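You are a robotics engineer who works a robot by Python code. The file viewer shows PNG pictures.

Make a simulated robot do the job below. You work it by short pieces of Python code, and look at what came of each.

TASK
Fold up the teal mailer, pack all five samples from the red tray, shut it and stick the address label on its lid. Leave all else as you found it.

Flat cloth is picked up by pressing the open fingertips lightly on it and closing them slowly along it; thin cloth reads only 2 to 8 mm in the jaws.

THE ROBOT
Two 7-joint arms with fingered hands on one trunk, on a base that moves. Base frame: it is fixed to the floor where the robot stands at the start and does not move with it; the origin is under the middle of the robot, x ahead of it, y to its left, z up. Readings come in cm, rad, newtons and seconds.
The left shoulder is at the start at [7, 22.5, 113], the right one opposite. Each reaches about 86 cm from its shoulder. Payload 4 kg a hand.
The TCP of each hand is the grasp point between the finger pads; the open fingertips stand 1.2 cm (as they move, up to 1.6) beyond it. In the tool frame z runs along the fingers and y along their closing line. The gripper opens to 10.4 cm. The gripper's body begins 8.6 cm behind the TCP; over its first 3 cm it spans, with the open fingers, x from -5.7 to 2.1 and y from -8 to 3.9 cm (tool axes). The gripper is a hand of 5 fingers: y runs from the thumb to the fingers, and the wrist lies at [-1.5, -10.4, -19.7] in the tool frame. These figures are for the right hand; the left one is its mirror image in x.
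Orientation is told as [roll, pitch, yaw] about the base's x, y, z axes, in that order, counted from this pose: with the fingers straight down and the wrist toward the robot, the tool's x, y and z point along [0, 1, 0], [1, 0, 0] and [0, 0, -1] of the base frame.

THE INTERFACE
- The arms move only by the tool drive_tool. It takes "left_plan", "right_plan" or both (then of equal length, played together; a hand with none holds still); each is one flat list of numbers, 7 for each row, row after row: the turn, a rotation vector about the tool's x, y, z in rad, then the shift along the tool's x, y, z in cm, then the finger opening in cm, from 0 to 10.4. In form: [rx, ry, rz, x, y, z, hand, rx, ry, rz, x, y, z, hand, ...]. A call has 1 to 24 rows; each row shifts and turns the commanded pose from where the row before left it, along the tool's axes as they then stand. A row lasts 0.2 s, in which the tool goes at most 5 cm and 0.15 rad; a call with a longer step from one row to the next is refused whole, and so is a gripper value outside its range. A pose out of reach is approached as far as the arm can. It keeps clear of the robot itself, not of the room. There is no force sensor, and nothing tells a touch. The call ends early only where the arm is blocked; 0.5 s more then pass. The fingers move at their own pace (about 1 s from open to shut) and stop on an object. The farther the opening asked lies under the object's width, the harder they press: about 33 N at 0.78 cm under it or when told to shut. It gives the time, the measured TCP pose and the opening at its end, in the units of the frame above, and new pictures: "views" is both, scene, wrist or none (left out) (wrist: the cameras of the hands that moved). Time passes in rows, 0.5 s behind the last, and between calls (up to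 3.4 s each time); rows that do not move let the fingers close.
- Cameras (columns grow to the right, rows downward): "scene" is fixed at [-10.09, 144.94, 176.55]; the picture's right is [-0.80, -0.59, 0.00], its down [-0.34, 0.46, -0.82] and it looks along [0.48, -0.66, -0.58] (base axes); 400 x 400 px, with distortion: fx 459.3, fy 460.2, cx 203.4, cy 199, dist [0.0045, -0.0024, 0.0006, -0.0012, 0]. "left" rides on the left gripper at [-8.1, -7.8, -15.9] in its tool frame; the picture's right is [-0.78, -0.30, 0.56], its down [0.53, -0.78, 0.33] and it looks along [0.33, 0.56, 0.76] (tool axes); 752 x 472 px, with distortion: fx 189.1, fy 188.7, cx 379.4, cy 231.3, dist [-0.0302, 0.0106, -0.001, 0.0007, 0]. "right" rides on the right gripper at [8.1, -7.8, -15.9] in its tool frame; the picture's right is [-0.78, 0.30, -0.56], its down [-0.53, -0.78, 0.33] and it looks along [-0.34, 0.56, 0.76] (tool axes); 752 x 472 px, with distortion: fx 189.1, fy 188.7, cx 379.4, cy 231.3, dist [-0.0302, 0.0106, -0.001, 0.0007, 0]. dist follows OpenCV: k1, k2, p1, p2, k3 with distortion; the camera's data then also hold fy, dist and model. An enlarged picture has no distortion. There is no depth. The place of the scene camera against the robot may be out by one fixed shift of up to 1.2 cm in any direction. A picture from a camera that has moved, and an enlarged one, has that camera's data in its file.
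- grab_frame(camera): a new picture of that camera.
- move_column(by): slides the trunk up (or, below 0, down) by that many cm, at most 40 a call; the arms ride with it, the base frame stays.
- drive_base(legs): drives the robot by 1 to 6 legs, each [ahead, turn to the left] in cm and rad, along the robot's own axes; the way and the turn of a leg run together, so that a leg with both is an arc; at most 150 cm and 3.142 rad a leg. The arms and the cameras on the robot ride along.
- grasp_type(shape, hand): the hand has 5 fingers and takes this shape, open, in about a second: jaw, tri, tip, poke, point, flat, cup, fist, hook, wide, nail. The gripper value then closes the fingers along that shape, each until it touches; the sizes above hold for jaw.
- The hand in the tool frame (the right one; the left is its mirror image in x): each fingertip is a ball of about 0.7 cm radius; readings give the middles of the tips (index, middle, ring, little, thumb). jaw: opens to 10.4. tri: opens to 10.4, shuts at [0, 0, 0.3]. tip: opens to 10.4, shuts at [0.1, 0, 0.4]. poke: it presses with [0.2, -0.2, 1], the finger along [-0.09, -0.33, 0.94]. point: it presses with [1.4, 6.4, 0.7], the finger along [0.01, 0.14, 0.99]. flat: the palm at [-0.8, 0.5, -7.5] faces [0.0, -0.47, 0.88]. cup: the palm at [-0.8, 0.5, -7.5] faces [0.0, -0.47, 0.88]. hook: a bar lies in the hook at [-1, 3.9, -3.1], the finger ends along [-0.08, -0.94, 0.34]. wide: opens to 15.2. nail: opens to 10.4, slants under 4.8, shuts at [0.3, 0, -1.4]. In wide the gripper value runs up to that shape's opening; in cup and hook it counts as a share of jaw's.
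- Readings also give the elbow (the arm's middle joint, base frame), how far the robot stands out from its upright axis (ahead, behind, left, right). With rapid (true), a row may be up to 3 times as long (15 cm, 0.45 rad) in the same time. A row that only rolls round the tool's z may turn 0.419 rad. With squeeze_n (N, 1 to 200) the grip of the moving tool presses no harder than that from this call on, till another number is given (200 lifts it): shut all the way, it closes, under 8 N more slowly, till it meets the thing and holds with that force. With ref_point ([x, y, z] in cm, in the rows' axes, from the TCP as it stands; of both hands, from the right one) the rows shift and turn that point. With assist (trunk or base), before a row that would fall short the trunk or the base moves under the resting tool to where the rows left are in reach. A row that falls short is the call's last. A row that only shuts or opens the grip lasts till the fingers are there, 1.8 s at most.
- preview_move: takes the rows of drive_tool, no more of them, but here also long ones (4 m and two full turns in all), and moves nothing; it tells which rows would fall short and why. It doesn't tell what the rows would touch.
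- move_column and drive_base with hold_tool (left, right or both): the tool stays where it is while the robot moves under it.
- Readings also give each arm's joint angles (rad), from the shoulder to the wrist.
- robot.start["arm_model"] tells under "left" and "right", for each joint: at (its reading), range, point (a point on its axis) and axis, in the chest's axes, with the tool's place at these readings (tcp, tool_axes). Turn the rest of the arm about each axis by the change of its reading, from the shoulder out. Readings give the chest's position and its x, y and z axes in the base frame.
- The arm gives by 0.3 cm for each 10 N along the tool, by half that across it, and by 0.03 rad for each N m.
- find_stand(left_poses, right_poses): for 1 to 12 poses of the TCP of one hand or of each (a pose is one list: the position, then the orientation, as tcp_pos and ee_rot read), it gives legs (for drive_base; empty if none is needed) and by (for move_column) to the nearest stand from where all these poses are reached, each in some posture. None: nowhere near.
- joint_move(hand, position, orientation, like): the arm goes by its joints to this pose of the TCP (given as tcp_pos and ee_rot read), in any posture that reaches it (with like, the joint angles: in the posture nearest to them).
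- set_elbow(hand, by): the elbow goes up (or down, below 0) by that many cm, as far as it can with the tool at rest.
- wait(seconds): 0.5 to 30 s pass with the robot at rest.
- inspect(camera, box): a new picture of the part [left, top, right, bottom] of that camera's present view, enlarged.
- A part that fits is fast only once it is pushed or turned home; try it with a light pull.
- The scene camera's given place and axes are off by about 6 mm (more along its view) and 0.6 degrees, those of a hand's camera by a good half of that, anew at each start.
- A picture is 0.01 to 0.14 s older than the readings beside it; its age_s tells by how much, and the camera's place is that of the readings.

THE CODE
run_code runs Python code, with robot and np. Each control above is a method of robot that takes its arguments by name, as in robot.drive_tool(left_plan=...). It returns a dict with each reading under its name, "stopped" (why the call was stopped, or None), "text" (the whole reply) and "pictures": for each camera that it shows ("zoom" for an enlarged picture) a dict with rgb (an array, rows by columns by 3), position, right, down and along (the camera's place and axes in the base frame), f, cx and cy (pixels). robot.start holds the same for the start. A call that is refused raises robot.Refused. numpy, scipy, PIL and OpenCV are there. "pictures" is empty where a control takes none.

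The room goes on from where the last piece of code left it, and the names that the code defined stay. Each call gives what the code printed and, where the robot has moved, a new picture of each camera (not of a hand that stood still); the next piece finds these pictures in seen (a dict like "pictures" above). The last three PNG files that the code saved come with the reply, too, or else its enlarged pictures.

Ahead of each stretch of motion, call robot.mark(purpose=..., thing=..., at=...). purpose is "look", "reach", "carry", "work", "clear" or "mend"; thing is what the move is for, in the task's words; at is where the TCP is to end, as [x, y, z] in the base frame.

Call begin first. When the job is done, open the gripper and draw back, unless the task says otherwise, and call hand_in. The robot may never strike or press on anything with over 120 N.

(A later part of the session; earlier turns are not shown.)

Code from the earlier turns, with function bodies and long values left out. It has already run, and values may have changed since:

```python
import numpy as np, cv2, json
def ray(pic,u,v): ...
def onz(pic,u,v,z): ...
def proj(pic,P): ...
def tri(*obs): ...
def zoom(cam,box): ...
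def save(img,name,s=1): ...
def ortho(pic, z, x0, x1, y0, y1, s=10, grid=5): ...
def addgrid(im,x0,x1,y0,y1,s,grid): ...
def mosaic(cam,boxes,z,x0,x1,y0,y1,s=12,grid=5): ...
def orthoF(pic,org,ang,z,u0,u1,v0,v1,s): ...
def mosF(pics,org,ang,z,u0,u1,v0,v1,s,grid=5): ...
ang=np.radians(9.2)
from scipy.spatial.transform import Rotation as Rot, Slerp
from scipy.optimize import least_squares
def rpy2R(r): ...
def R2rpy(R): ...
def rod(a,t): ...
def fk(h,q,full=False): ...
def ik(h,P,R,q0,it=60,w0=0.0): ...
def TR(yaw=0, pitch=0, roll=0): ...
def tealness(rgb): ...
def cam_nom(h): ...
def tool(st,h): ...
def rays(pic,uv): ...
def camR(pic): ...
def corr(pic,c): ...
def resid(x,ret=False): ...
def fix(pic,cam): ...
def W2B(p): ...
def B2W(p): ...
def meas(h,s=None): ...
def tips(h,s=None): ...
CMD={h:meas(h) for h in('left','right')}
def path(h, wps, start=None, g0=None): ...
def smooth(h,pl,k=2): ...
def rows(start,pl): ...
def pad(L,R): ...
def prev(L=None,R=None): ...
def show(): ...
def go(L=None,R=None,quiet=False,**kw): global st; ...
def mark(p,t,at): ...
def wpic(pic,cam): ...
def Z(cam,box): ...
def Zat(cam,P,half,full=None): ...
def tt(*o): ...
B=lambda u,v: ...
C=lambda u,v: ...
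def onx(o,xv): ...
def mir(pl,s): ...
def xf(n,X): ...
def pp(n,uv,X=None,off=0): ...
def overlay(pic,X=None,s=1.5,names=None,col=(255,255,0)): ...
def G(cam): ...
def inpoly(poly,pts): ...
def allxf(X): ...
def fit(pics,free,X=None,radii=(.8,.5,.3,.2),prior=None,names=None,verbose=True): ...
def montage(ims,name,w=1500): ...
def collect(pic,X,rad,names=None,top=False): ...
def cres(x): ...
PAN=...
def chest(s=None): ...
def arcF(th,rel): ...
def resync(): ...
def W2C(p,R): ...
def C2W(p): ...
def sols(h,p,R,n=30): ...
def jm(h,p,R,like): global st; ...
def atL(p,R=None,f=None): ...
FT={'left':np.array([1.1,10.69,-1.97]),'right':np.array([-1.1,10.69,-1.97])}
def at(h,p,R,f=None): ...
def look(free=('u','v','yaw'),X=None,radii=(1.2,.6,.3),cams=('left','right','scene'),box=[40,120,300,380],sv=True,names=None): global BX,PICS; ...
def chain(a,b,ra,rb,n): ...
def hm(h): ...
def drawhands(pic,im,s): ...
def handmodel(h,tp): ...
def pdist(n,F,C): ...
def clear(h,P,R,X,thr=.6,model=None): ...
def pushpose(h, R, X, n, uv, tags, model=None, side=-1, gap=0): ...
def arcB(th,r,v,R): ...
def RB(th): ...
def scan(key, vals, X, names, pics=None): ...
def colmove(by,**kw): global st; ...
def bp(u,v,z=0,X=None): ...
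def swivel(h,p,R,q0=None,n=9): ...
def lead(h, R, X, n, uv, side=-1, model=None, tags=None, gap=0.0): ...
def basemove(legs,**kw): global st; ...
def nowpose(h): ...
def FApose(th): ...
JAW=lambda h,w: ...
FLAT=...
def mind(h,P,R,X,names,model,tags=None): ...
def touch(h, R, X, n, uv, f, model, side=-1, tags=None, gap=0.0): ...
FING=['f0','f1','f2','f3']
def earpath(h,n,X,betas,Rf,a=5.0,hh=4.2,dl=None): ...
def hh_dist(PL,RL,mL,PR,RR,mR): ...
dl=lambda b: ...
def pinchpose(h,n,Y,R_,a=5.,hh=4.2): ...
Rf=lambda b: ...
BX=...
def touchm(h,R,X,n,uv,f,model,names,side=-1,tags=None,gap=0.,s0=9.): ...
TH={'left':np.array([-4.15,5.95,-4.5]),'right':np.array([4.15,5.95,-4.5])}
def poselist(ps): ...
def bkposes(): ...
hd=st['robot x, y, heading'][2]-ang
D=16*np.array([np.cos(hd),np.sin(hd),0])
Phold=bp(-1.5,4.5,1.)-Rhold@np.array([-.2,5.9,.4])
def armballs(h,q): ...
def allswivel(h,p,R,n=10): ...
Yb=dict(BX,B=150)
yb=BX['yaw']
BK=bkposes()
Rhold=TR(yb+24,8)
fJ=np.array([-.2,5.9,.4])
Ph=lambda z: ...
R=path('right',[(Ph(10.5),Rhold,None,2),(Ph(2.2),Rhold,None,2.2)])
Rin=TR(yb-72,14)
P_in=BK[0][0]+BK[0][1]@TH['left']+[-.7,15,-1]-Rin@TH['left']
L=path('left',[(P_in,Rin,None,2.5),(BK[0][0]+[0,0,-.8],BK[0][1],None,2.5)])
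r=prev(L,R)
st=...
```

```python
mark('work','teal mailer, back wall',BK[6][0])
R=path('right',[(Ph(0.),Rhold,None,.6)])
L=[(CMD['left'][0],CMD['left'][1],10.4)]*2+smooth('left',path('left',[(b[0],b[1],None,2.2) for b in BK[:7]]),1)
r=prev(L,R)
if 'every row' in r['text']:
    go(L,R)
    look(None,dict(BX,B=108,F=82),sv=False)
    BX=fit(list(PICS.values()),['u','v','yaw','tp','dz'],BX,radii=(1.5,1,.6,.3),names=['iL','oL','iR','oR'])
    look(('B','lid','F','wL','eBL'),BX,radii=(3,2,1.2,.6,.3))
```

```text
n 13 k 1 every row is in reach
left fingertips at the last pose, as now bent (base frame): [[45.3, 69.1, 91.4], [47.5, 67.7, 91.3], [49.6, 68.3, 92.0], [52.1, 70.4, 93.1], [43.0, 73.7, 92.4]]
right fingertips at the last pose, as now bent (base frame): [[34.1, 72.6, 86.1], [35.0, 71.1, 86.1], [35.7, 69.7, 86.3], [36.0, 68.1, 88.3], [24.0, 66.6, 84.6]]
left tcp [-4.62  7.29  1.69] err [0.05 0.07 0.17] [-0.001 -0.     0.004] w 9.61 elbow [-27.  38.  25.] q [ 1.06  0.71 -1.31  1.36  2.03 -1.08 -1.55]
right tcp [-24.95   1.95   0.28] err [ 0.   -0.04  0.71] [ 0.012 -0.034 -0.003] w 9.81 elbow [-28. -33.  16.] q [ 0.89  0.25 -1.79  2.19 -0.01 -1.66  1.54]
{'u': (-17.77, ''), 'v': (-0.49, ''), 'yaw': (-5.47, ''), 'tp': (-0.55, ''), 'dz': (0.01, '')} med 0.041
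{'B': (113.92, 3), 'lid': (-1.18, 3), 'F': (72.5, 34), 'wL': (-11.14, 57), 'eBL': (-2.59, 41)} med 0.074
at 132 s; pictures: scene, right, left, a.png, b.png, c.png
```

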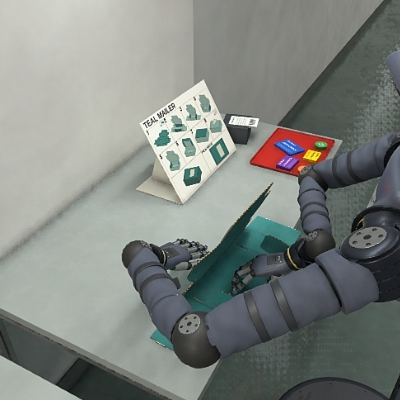

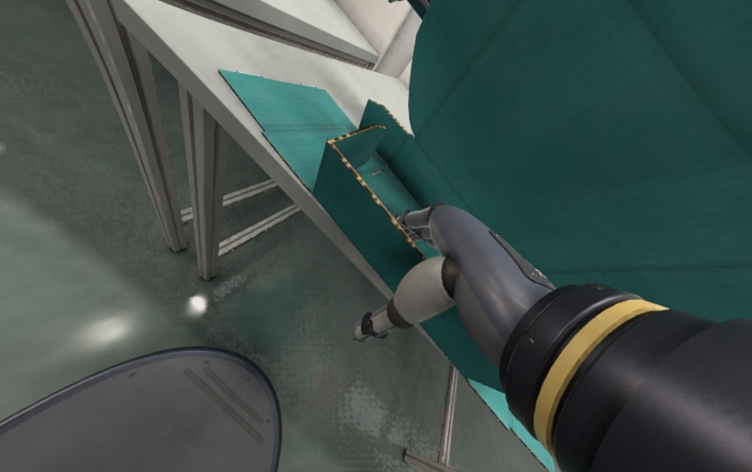

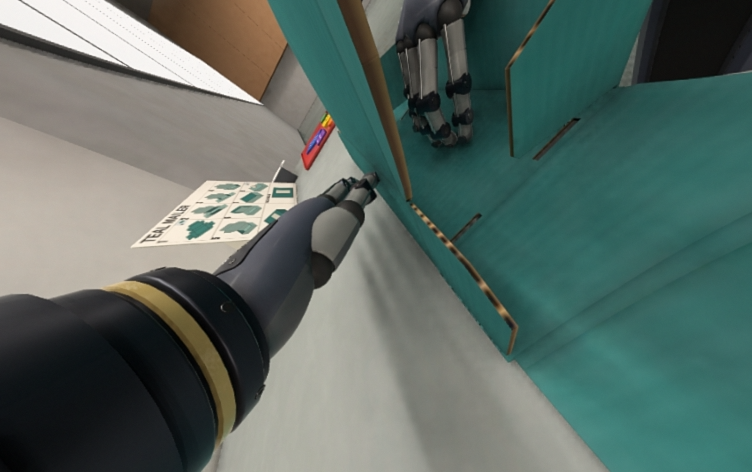

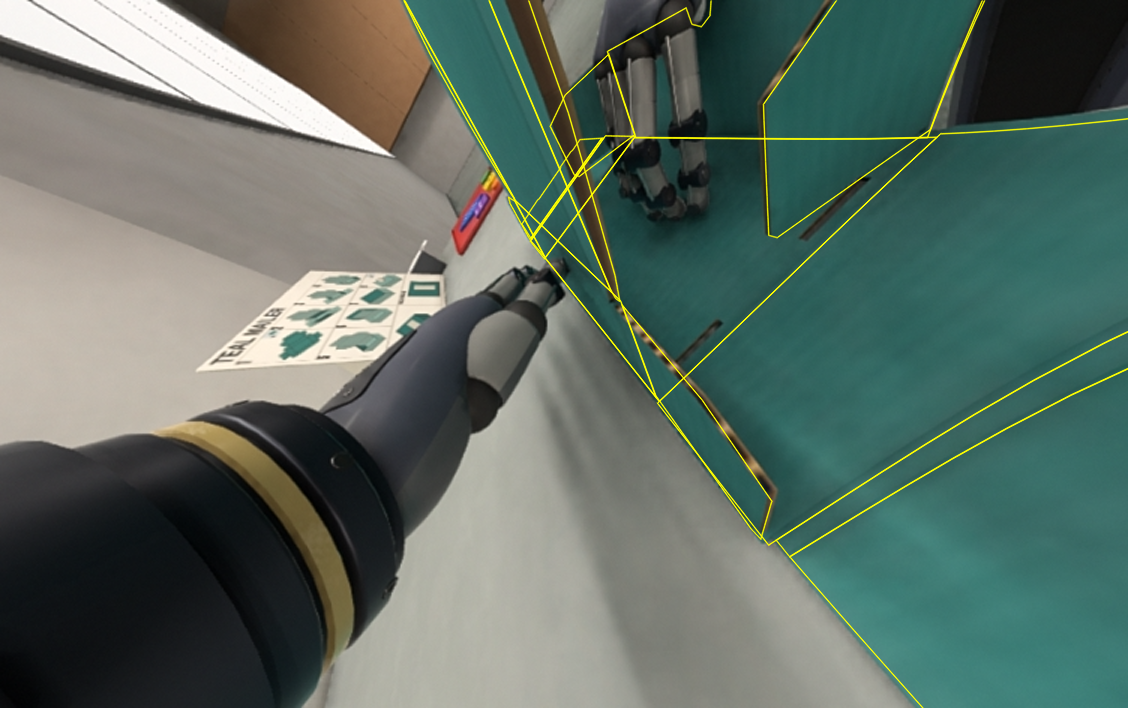

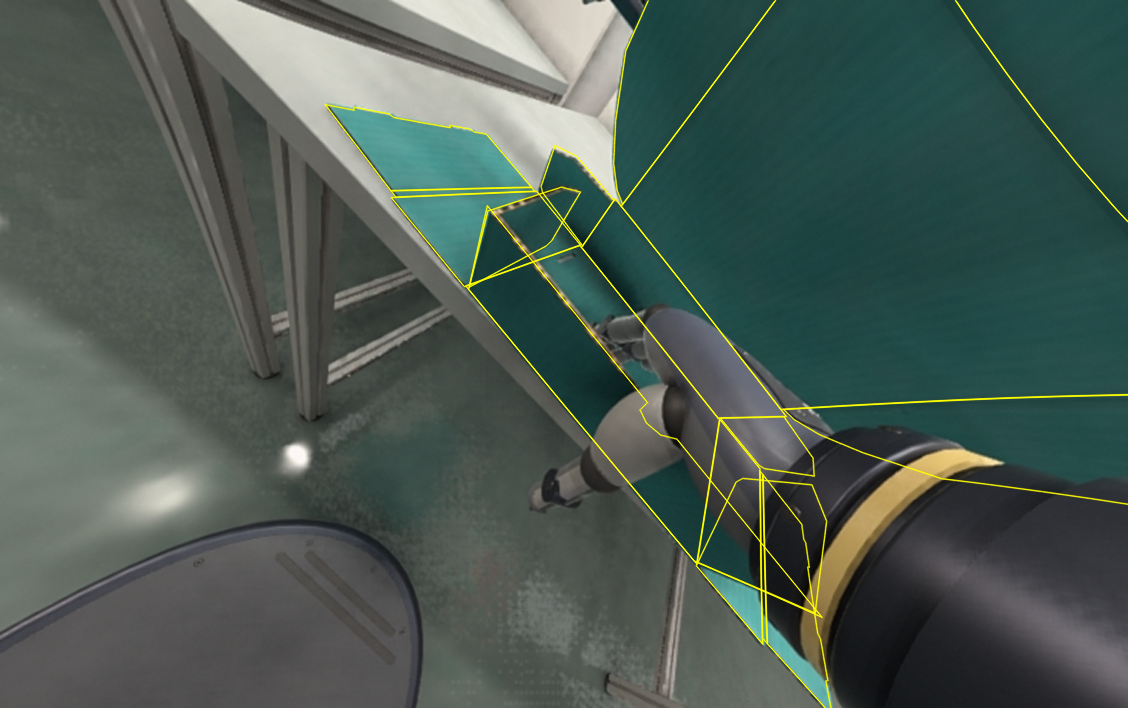

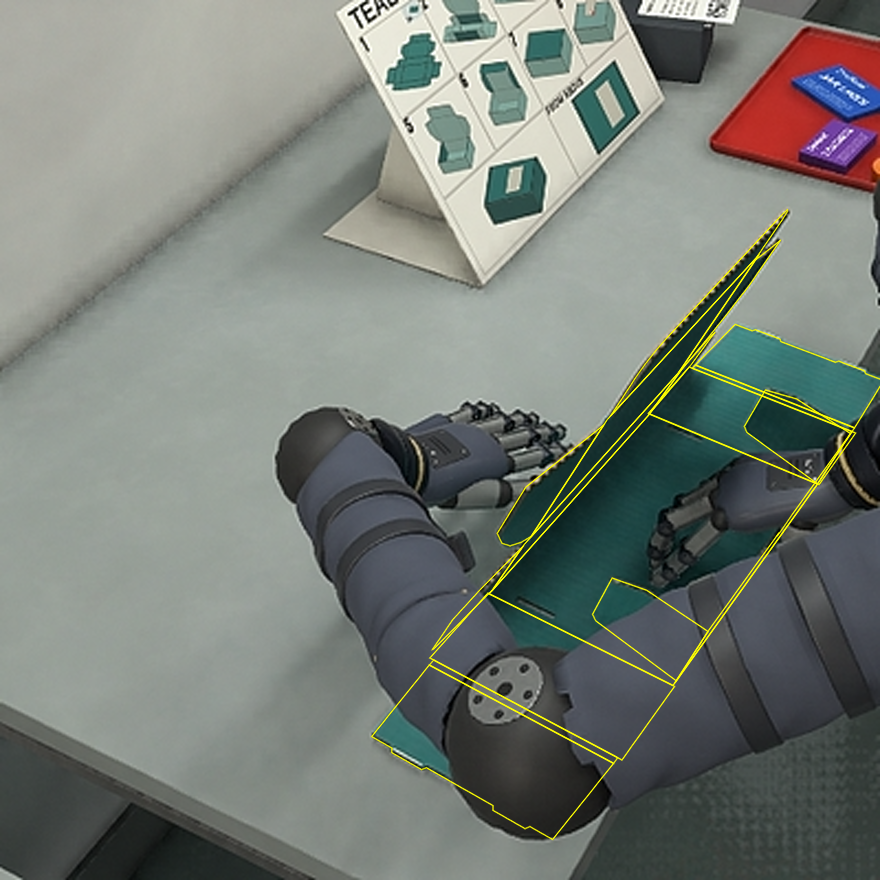

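```python
mark('work','teal mailer, back wall',BK[10][0])
L=path('left',[(b[0]+[0,.5,0],b[1],None,1.2) for b in BK[7:11]])
r=prev(L)
if 'every row' in r['text']:
    go(L)
    look(None,dict(BX,B=147,lid=-12,eBL=-18,eBR=-18),sv=False)
    BX=fit(list(PICS.values()),['u','v','yaw','tp','dz'],BX,radii=(1.5,1,.6,.3),names=['iL','oL','iR','oR'])
    look(('B','lid','F','wL','eBL'),BX,radii=(3,2,1.2,.6,.3))
```

```text
n 5 k 1 every row is in reach
left fingertips at the last pose, as now bent (base frame): [[42.5, 69.7, 89.9], [44.8, 68.6, 90.4], [46.5, 69.6, 91.6], [48.3, 72.0, 93.2], [39.4, 74.0, 90.1]]
left tcp [-7.44  8.62  1.23] err [ 0.15 -0.1   0.62] [-0.017  0.016  0.004] w 9.61 elbow [-33.  44.  25.] q [ 0.9   0.94 -1.28  1.72  1.9  -0.7  -1.52]
right tcp [-24.94   1.97   0.29] err [ 0.02 -0.02  0.72] [ 0.012 -0.034 -0.003] w 9.81 elbow [-28. -33.  16.] q [ 0.89  0.25 -1.79  2.19 -0.01 -1.66  1.54]
{'u': (-17.75, ''), 'v': (-0.5, ''), 'yaw': (-5.38, ''), 'tp': (-1.02, ''), 'dz': (-0.0, '')} med 0.023
{'B': (138.79, 2), 'lid': (-2.18, 4), 'F': (74.37, 33), 'wL': (-9.13, 64), 'eBL': (-7.35, 35)} med 0.046
at 133 s; pictures: scene, left, a.png, b.png, c.png
```

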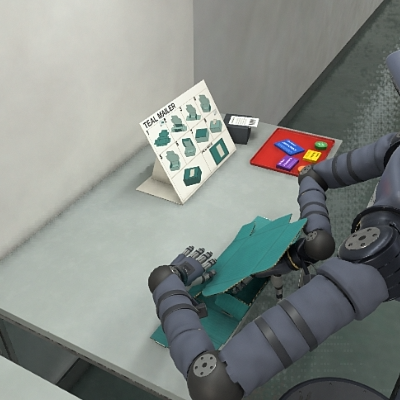

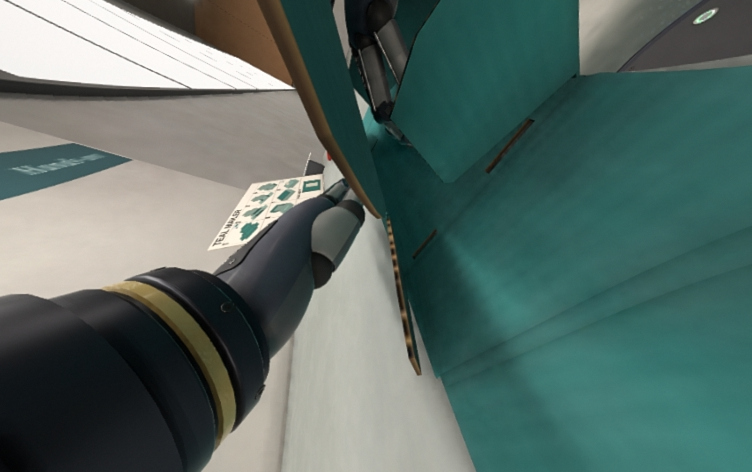

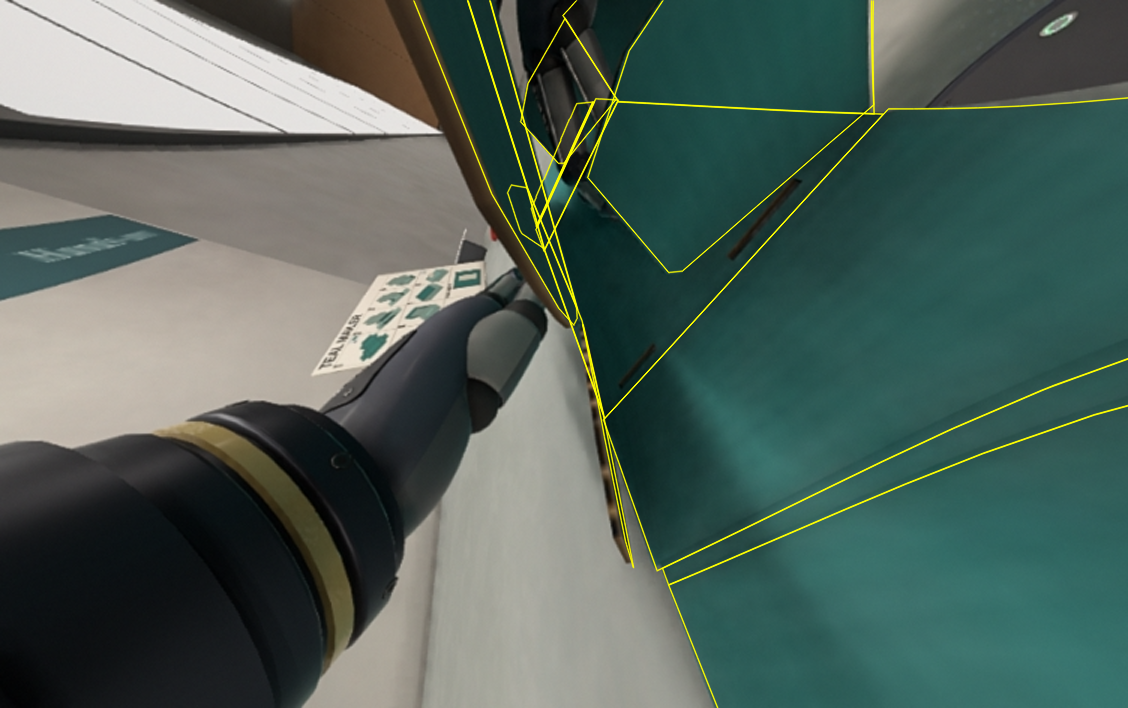

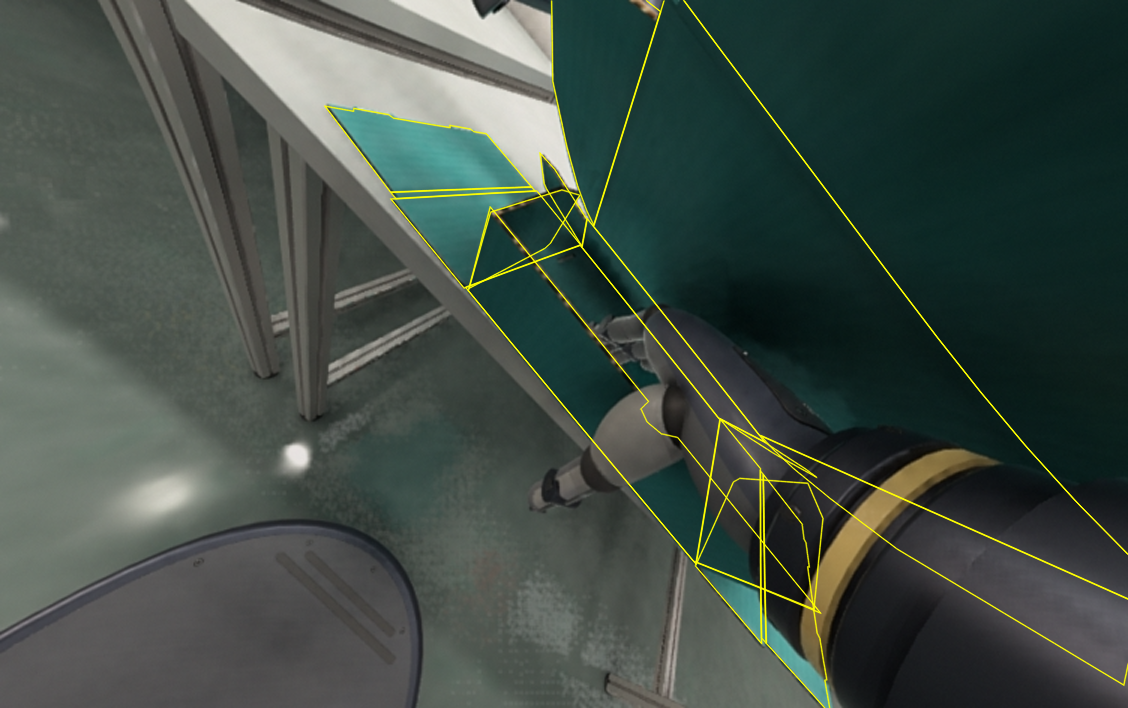

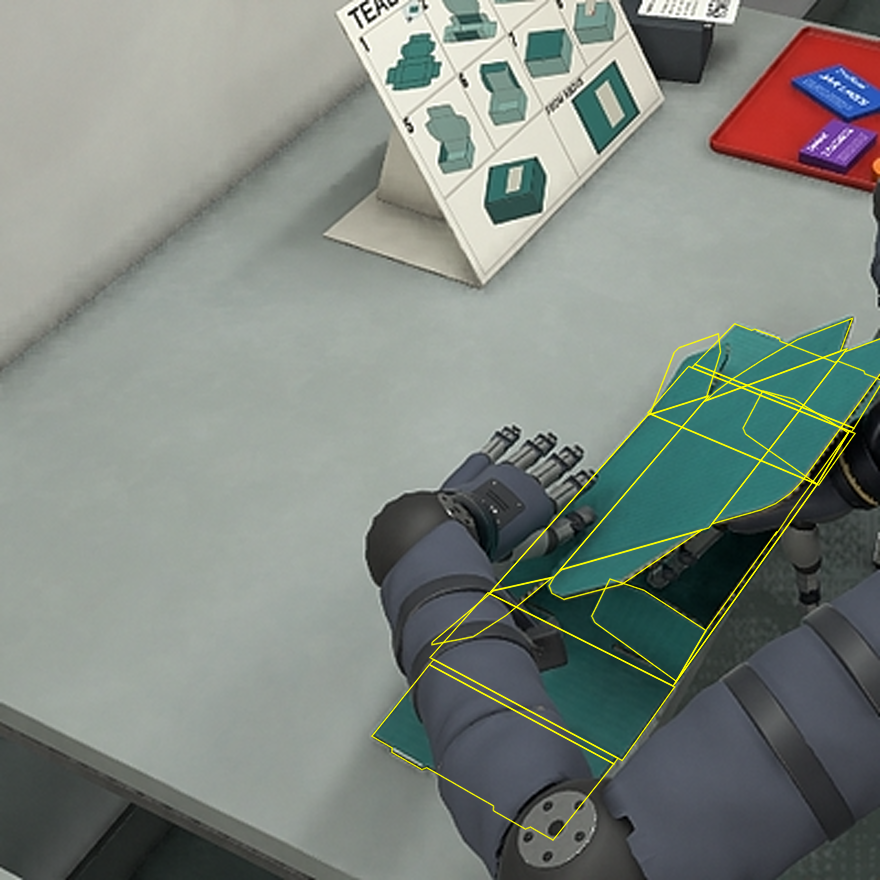

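```python
import inspect as _insp
print(BX)
print(show())
for i,b in enumerate(BK): print(i,np.round(b[0],2), b[2] if not isinstance(b[2],dict) else {k:round(v,1) for k,v in b[2].items() if k in('B','lid')})
```

```text
{'F': 74.37421140986777, 'B': 138.78604103119363, 'lid': -2.181290584881182, 'tuck': 0.021617758243023383, 'eFL': 89.89951987357455, 'eBL': -7.35379427249452, 'oL': -0.09569898583829835, 'sL': 0.0, 'iL': 0.0, 'wL': -9.127554116401297, 'eFR': 88.18878051351057, 'eBR': -18, 'oR': 0.7305890759364736, 'sR': 0.0, 'iR': 0.0, 'wR': 1.333737225700599, 'u': -17.75141408633691, 'v': -0.5041871876061099, 'yaw': -5.376902690272208, 'dz': -0.0017717880967858817, 'tp': -1.023061544954349, 'tr': 0}
left tcp [-7.44  8.62  1.23] err [ 0.15 -0.1   0.62] [-0.017  0.016  0.004] w 9.61 elbow [-33.  44.  25.] q [ 0.9   0.94 -1.28  1.72  1.9  -0.7  -1.52]
right tcp [-24.94   1.97   0.29] err [ 0.02 -0.02  0.72] [ 0.012 -0.034 -0.003] w 9.81 elbow [-28. -33.  16.] q [ 0.89  0.25 -1.79  2.19 -0.01 -1.66  1.54]
None
0 [ 7.85 11.55  0.36] {'B': 40, 'lid': 0}
1 [ 5.09 10.9   2.87] {'B': 52, 'lid': 0}
2 [1.3  9.71 4.03] {'B': 64, 'lid': 0}
3 [-0.97  8.33  3.12] {'B': 76, 'lid': 0}
4 [-2.56  7.46  1.58] {'B': 88, 'lid': 0}
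5 [-3.64  7.3   1.48] {'B': 100, 'lid': 0}
6 [-4.66  7.22  1.52] {'B': 112, 'lid': 0}
7 [-5.7   7.47  1.41] {'B': 124, 'lid': 0}
8 [-6.46  7.71  1.22] {'B': 134, 'lid': -6}
9 [-7.07  7.96  0.97] {'B': 143, 'lid': -15}
10 [-7.59  8.22  0.61] {'B': 151, 'lid': -23}
11 [-7.96  8.36  0.18] {'B': 158, 'lid': -30}
12 [-8.24  8.38 -0.4 ] {'B': 165, 'lid': -37}
at 133 s; pictures: none, as the robot has not moved
```

```python
print(PAN)
look(None,BX)
```

```text
{'base': (None, None, None, [(-8.10288, -12.541590000000001), (8.10288, -12.541590000000001), (8.10288, 12.541590000000001), (-8.10288, 12.541590000000001)]), 'F': ('base', (-8.10288, 0.0), (0, 1), [(-8.10288, -12.25362), (-15.609960000000001, -12.35292), (-15.609960000000001, -1.0923), (-14.7957, -0.7944), (-14.4978, 0.0), (-14.7957, 0.7944), (-15.609960000000001, 1.0923), (-15.609960000000001, 12.35292), (-8.10288, 12.25362)]), 'B': ('base', (8.10288, 0.0), (0, -1), [(8.10288, -12.25362), (15.609960000000001, -12.25362), (15.609960000000001, 12.25362), (8.10288, 12.25362)]), 'lid': ('B', (15.609960000000001, 0.0), (0, -1), [(15.609960000000001, -11.4195), (31.49796, -11.4195), (31.49796, 11.4195), (15.609960000000001, 11.4195)]), 'tuck': ('lid', (31.49796, 0.0), (0, -1), [(31.49796, -10.97265), (36.045899999999996, -10.97265), (37.187850000000005, -10.67475), (38.0319, -9.8307), (38.3298, -8.68875), (38.3298, 8.68875), (38.0319, 9.8307), (37.187850000000005, 10.67475), (36.045899999999996, 10.97265), (31.49796, 10.97265)]), 'eFL': ('F', (0.0, 12.25362), (1, 0), [(-8.41071, 12.25362), (-8.41071, 19.512449999999998), (-8.8377, 19.939439999999998), (-13.8027, 19.939439999999998), (-15.04395, 17.3775), (-15.3915, 12.25362)]), 'eBL': ('B', (0.0, 12.25362), (1, 0), [(8.41071, 12.25362), (8.41071, 19.512449999999998), (8.8377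, 19.939439999999998), (13.8027, 19.939439999999998), (15.04395, 17.3775), (15.3915, 12.25362)]), 'oL': ('base', (0.0, 12.541590000000001), (1, 0), [(-8.241900000000001, 12.541590000000001), (-8.241900000000001, 20.108249999999998), (8.241900000000001, 20.108249999999998), (8.241900000000001, 12.541590000000001)]), 'sL': ('oL', (0.0, 20.108249999999998), (1, 0), [(-7.89435, 20.108249999999998), (-7.89435, 20.66433), (7.89435, 20.66433), (7.89435, 20.108249999999998)]), 'iL': ('sL', (0.0, 20.66433), (1, 0), [(-7.89435, 20.66433), (-7.546799999999999, 27.99267), (-5.759399999999999, 27.99267), (-5.5607999999999995, 28.3005), (-2.979, 28.3005), (-2.7803999999999998, 27.99267), (2.7803999999999998, 27.99267), (2.979, 28.3005), (5.5607999999999995, 28.3005), (5.759399999999999, 27.99267), (7.546799999999999, 27.99267), (7.89435, 20.66433)]), 'wL': ('lid', (0.0, 11.4195), (1, 0), [(15.838349999999998, 11.4195), (16.0866, 12.611099999999999), (17.178900000000002, 14.2992), (19.2642, 16.0866), (22.4418, 17.973300000000002), (28.4991, 17.973300000000002), (30.83265, 11.4195)]), 'eFR': ('F', (0.0, -12.25362), (-1, 0), [(-8.41071, -12.25362), (-8.41071, -19.512449999999998), (-8.8377, -19.939439999999998), (-13.8027, -19.939439999999998), (-15.04395, -17.3775), (-15.3915, -12.25362)]), 'eBR': ('B', (0.0, -12.25362), (-1, 0), [(8.41071, -12.25362), (8.41071, -19.512449999999998), (8.8377, -19.939439999999998), (13.8027, -19.939439999999998), (15.04395, -17.3775), (15.3915, -12.25362)]), 'oR': ('base', (0.0, -12.541590000000001), (-1, 0), [(-8.241900000000001, -12.541590000000001), (-8.241900000000001, -20.108249999999998), (8.241900000000001, -20.108249999999998), (8.241900000000001, -12.541590000000001)]), 'sR': ('oR', (0.0, -20.108249999999998), (-1, 0), [(-7.89435, -20.108249999999998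), (-7.89435, -20.66433), (7.89435, -20.66433), (7.89435, -20.108249999999998)]), 'iR': ('sR', (0.0, -20.66433), (-1, 0), [(-7.89435, -20.66433), (-7.546799999999999, -27.99267), (-5.759399999999999, -27.99267), (-5.5607999999999995, -28.3005), (-2.979, -28.3005), (-2.7803999999999998, -27.99267), (2.7803999999999998, -27.99267), (2.979, -28.3005), (5.5607999999999995, -28.3005), (5.759399999999999, -27.99267), (7.546799999999999, -27.99267), (7.89435, -20.66433)]), 'wR': ('lid', (0.0, -11.4195), (-1, 0), [(15.838349999999998, -11.4195), (16.0866, -12.611099999999999), (17.178900000000002, -14.2992), (19.2642, -16.0866), (22.4418, -17.973300000000002), (28.4991, -17.973300000000002), (30.83265, -11.4195)])}
at 133 s; pictures: a.png, b.png, c.png
```

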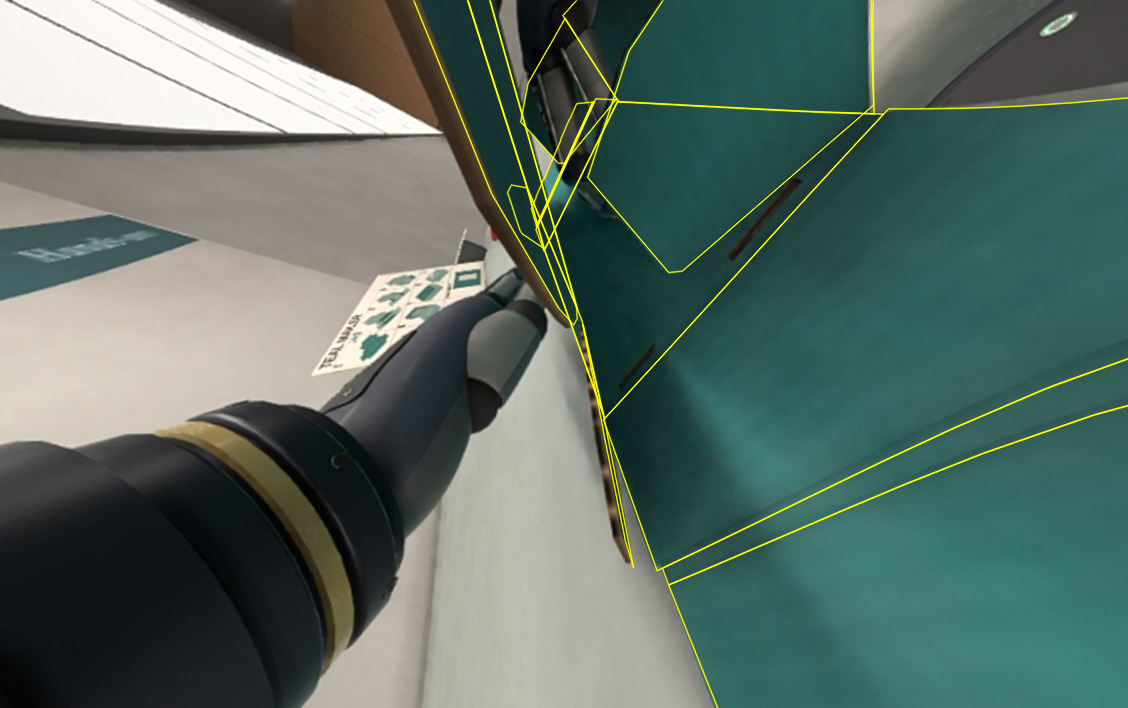

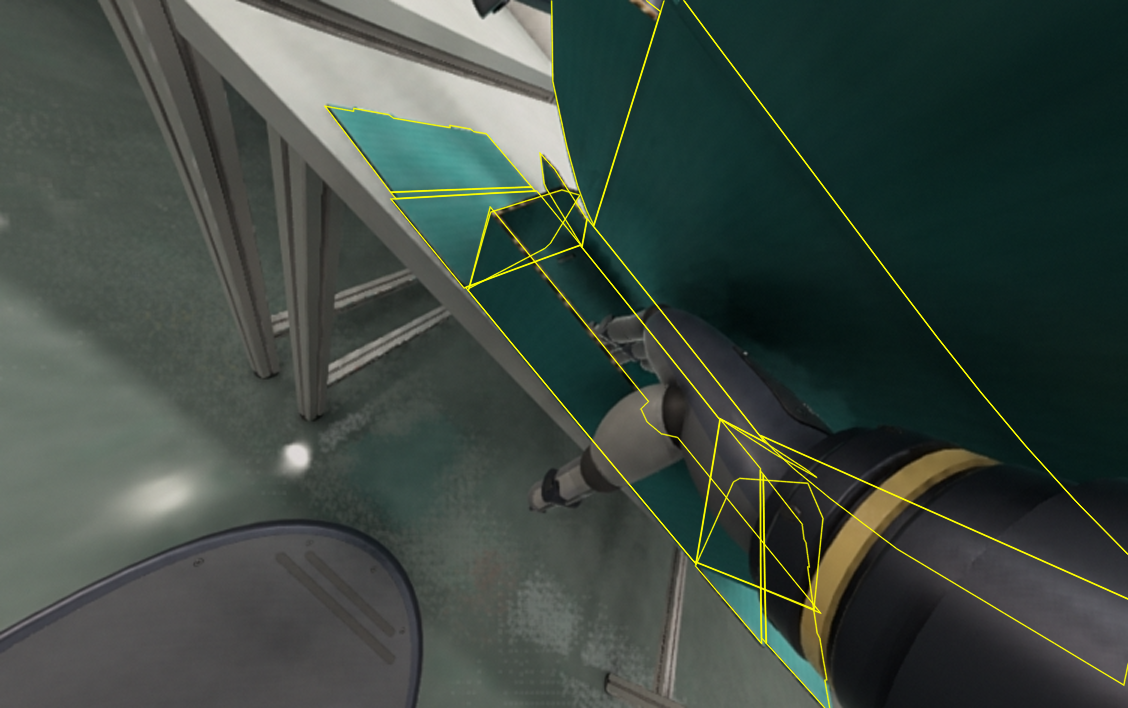

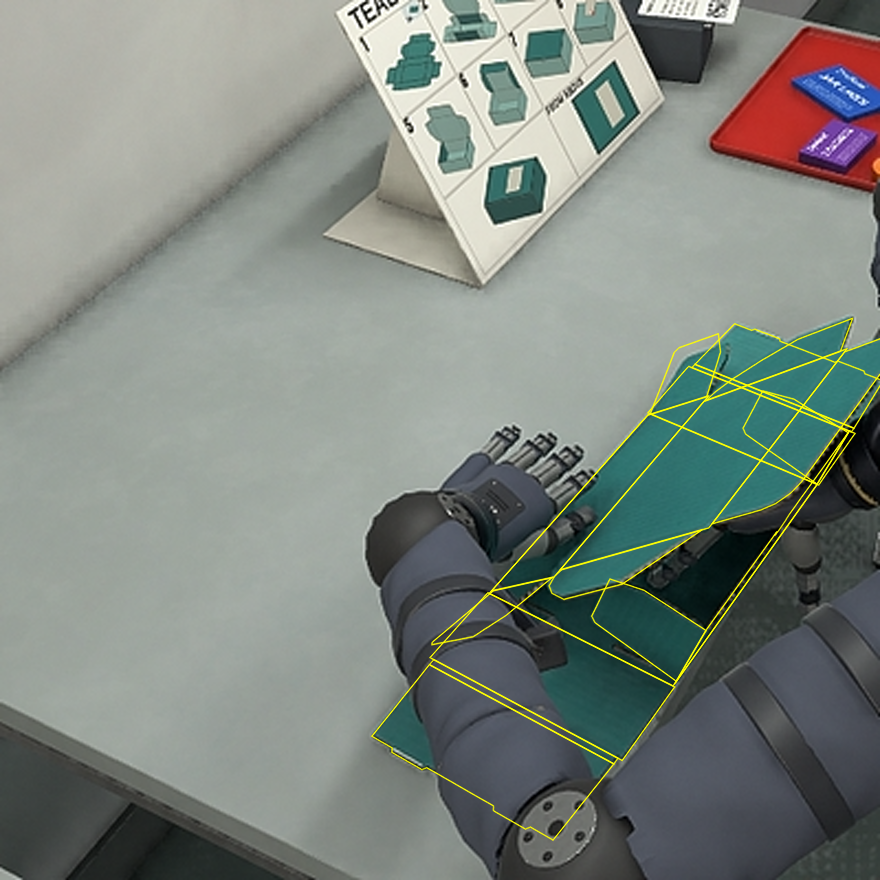

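```python
pl=path('left',[(BK[11][0]+[0,.5,0],BK[11][1],None,1.0),(BK[12][0]+[0,.5,0],BK[12][1],None,1.0)])
r=prev(pl)
mark('work','back wall of the mailer',pl[-1][0])
go(pl)
X=dict(BX);X['B']=148;X['lid']=-10
look(('B','lid','u','v','yaw'),X)
```

```text
n 2 k 1 every row is in reach
left fingertips at the last pose, as now bent (base frame): [[41.8, 69.8, 88.7], [44.1, 68.7, 89.4], [45.8, 69.7, 90.6], [47.4, 72.1, 92.4], [39.2, 73.8, 89.2]]
left tcp [-7.9   8.83  0.8 ] err [ 0.34 -0.06  1.2 ] [-0.039  0.026  0.008] w 9.61 elbow [-34.  44.  24.] q [ 0.85  0.97 -1.26  1.75  1.9  -0.62 -1.57]
right tcp [-24.86   2.03   0.41] err [0.1  0.04 0.84] [ 0.015 -0.038 -0.004] w 9.82 elbow [-28. -33.  16.] q [ 0.89  0.25 -1.79  2.19 -0.01 -1.66  1.54]
{'B': (140.4, 4), 'lid': (-3.9, 3), 'u': (-17.84, ''), 'v': (-0.52, ''), 'yaw': (-5.54, '')} med 0.068
at 134 s; pictures: scene, left, a.png, b.png, c.png
```

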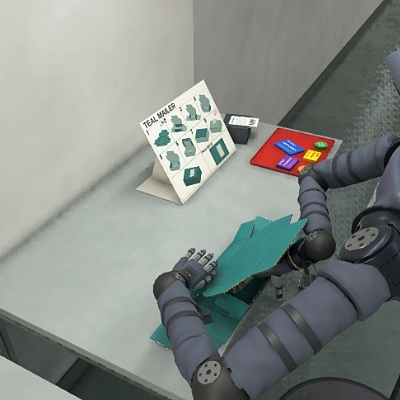

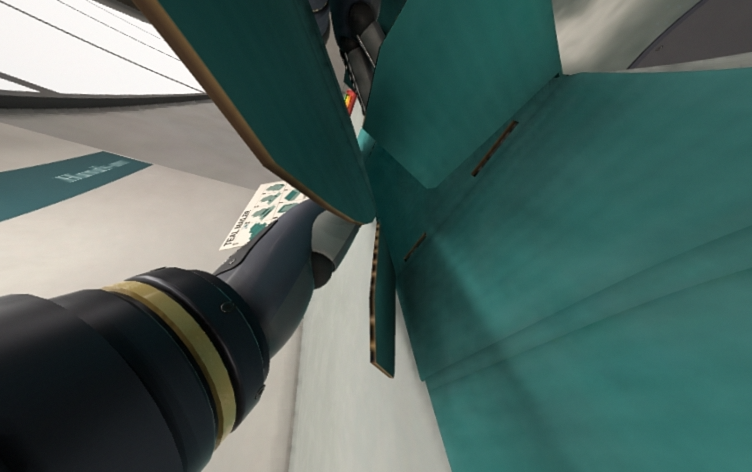

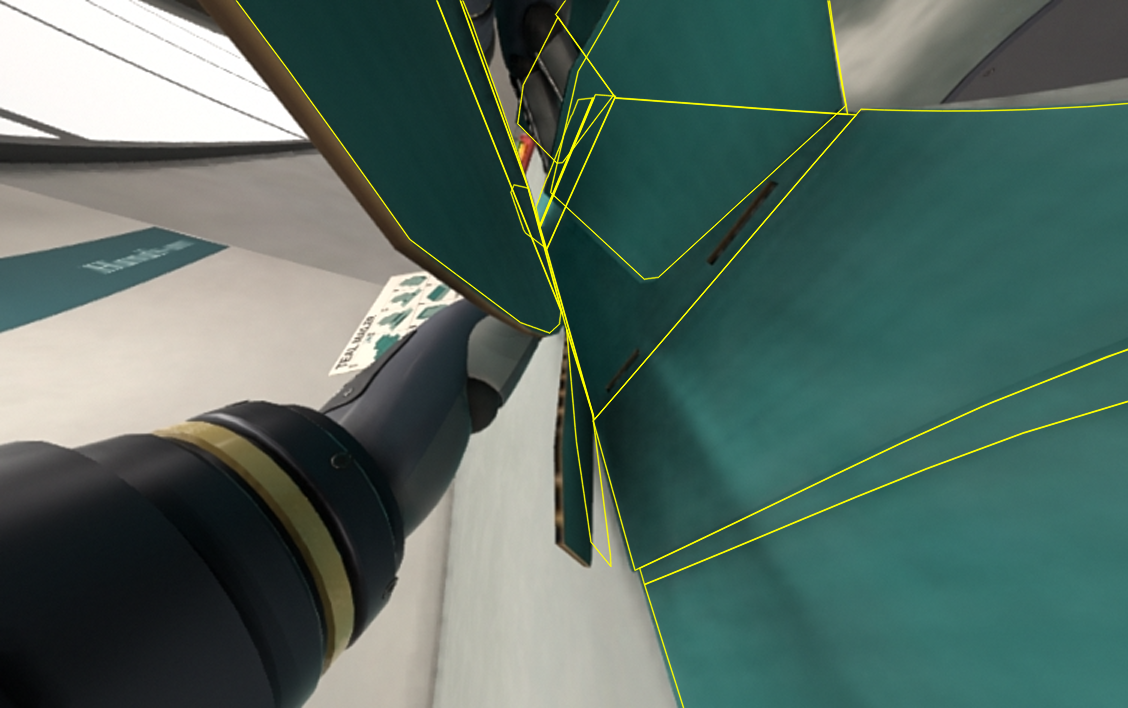

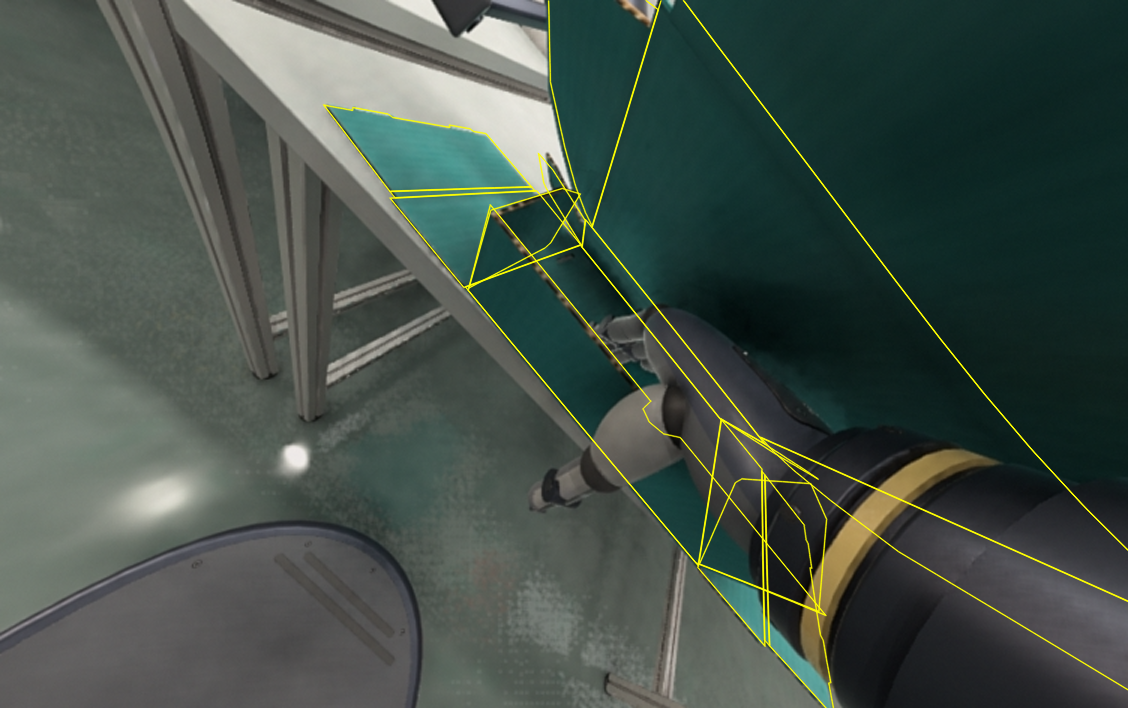

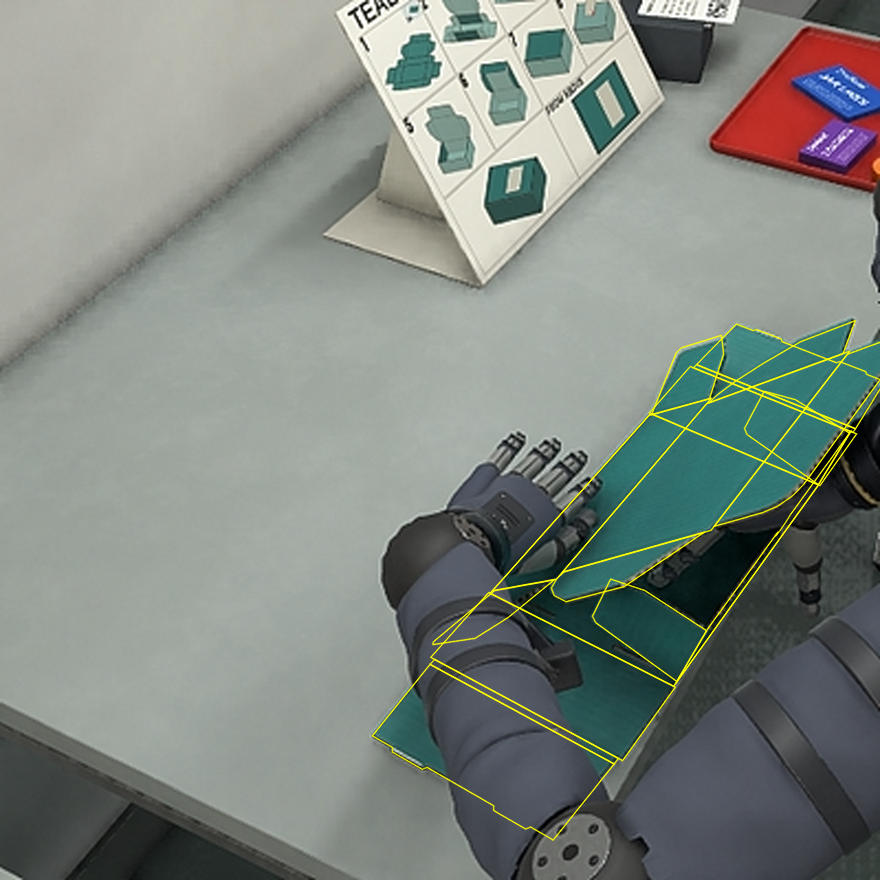

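```python
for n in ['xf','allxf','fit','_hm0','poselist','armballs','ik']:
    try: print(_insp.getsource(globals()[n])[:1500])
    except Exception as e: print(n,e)
print(FT,TH,FING)
def ypr(R):
    # TR angles of an orientation
    f=lambda x:Rot.from_matrix(TR(*x).T@R).as_rotvec()
    best=None
    for x0 in([0,0,0],[-90,40,0],[90,40,0],[0,0,-60],[0,0,60]):
        s=least_squares(f,x0)
        if best is None or s.cost<best.cost-1e-9:best=s
    return best.x.round(1)
for i in (2,3,4,8,12): print(i,BK[i][0].round(2),ypr(BK[i][1]))
c,r,tag=JAW('left',10.4)
for a,b,t in zip(c,r,tag): print(t,a.round(1),round(b,1),end=' | ')
```

```text
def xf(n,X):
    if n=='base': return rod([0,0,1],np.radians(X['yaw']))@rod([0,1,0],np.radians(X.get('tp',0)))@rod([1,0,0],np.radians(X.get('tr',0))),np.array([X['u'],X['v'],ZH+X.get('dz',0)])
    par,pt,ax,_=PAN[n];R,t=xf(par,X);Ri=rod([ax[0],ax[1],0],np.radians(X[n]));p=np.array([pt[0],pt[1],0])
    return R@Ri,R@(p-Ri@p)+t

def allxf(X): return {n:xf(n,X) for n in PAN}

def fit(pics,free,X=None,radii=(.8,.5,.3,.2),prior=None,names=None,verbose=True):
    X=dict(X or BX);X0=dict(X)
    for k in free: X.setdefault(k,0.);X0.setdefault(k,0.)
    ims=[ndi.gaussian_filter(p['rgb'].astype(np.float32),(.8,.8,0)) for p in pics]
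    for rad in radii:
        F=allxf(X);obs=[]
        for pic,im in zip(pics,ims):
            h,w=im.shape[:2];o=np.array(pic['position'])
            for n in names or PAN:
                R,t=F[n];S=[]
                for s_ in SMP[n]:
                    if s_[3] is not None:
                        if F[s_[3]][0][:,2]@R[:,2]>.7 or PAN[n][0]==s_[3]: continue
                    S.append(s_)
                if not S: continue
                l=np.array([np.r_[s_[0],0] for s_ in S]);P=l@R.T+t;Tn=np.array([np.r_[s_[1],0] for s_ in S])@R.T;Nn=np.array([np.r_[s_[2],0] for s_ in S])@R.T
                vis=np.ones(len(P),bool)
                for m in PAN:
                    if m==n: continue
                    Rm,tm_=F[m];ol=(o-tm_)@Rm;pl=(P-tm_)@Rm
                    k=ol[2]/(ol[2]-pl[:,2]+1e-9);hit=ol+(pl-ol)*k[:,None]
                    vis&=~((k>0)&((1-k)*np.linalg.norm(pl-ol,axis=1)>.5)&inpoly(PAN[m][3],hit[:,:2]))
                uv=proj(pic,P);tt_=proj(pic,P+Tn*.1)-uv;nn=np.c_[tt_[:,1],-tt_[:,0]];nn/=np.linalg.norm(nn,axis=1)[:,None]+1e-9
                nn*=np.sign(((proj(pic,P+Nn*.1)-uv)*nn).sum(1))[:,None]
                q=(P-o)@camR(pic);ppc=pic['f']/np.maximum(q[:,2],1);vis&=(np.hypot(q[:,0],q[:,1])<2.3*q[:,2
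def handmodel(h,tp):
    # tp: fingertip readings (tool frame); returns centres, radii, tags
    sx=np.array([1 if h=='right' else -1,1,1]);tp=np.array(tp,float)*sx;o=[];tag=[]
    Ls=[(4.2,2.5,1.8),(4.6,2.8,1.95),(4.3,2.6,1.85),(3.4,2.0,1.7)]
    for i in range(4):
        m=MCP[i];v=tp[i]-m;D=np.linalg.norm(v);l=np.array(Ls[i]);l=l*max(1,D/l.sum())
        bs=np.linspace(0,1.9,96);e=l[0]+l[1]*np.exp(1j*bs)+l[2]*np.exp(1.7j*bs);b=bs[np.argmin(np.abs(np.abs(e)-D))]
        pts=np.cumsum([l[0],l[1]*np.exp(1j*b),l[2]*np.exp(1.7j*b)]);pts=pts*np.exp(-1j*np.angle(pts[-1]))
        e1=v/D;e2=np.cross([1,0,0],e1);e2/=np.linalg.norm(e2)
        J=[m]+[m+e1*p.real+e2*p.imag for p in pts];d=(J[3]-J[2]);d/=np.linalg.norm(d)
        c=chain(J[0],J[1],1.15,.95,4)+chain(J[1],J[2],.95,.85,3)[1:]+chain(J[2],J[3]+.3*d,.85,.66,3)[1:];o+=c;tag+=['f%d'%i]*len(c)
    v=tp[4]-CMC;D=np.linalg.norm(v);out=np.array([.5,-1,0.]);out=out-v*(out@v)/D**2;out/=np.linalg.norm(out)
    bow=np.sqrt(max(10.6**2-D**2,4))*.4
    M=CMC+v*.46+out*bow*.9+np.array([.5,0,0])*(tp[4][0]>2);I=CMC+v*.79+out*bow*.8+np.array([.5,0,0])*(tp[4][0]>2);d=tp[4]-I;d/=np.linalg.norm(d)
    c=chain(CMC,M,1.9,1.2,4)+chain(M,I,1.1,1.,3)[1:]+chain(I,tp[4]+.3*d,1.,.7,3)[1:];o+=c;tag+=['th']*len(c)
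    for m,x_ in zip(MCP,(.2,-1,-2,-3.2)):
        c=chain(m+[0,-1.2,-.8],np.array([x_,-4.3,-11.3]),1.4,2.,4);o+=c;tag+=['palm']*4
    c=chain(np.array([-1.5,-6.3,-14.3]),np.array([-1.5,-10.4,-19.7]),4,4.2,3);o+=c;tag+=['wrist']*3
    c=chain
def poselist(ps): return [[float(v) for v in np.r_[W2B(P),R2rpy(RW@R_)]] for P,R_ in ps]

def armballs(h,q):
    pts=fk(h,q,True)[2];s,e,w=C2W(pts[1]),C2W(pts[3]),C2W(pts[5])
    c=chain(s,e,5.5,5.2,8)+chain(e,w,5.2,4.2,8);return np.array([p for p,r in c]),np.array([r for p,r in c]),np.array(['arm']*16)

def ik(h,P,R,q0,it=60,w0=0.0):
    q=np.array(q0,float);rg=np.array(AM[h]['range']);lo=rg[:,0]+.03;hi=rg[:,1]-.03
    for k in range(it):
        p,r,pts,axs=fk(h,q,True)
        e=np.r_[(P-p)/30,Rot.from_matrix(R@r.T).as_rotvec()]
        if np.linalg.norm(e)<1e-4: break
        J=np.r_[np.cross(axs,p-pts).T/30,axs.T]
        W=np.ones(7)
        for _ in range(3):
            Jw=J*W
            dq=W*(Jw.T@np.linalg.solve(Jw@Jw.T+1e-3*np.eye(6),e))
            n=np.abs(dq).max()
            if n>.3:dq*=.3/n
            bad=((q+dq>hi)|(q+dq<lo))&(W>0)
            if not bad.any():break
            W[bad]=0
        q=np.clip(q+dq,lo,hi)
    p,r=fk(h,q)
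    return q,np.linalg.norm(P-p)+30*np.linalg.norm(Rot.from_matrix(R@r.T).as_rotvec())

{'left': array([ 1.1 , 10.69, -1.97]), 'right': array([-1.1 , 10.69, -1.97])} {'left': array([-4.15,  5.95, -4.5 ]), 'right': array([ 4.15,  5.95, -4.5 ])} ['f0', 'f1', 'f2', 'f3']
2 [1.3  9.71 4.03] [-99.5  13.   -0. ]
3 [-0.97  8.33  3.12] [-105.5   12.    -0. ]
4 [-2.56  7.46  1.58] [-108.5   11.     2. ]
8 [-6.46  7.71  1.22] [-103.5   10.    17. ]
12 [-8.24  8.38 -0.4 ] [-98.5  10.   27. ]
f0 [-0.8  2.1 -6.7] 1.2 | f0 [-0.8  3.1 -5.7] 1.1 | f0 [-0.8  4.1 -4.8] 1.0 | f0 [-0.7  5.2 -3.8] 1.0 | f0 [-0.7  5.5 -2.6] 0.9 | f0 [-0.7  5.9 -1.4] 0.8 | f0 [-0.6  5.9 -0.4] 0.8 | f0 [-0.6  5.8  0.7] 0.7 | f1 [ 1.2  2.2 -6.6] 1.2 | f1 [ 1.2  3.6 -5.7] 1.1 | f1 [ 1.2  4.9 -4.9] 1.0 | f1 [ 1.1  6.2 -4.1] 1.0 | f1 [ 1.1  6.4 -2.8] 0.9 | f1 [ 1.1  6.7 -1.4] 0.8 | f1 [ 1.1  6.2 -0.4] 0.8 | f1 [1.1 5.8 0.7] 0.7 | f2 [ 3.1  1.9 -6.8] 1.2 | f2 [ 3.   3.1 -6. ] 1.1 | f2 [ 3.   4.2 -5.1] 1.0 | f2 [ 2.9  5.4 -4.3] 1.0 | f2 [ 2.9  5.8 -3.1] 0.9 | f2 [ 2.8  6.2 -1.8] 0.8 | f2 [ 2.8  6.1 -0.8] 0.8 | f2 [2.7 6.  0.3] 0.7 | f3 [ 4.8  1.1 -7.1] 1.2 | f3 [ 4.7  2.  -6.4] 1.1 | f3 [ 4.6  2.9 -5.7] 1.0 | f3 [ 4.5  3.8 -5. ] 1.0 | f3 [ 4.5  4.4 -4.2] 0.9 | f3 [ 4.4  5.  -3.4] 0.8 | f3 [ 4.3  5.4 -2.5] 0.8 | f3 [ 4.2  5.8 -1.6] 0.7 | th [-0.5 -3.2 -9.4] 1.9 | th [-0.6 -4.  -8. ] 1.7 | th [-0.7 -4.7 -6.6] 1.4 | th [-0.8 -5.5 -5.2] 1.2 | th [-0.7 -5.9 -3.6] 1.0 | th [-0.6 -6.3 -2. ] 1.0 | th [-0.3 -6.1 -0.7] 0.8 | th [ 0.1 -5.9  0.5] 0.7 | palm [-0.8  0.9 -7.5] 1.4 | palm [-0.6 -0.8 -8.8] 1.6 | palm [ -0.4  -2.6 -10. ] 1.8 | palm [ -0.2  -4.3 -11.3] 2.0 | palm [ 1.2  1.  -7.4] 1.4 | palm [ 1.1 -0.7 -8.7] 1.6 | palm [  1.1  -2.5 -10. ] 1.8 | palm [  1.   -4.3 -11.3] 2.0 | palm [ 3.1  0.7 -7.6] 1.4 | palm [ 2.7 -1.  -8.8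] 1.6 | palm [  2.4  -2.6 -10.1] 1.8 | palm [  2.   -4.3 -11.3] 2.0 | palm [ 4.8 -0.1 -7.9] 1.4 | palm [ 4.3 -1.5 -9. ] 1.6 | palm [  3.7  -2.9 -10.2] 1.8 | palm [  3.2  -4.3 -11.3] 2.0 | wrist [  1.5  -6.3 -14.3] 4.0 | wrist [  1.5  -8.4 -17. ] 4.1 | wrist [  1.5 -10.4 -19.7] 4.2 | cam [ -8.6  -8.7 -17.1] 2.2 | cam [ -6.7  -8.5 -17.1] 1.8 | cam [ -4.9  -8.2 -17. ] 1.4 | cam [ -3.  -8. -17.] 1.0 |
at 134 s; pictures: none, as the robot has not moved
```

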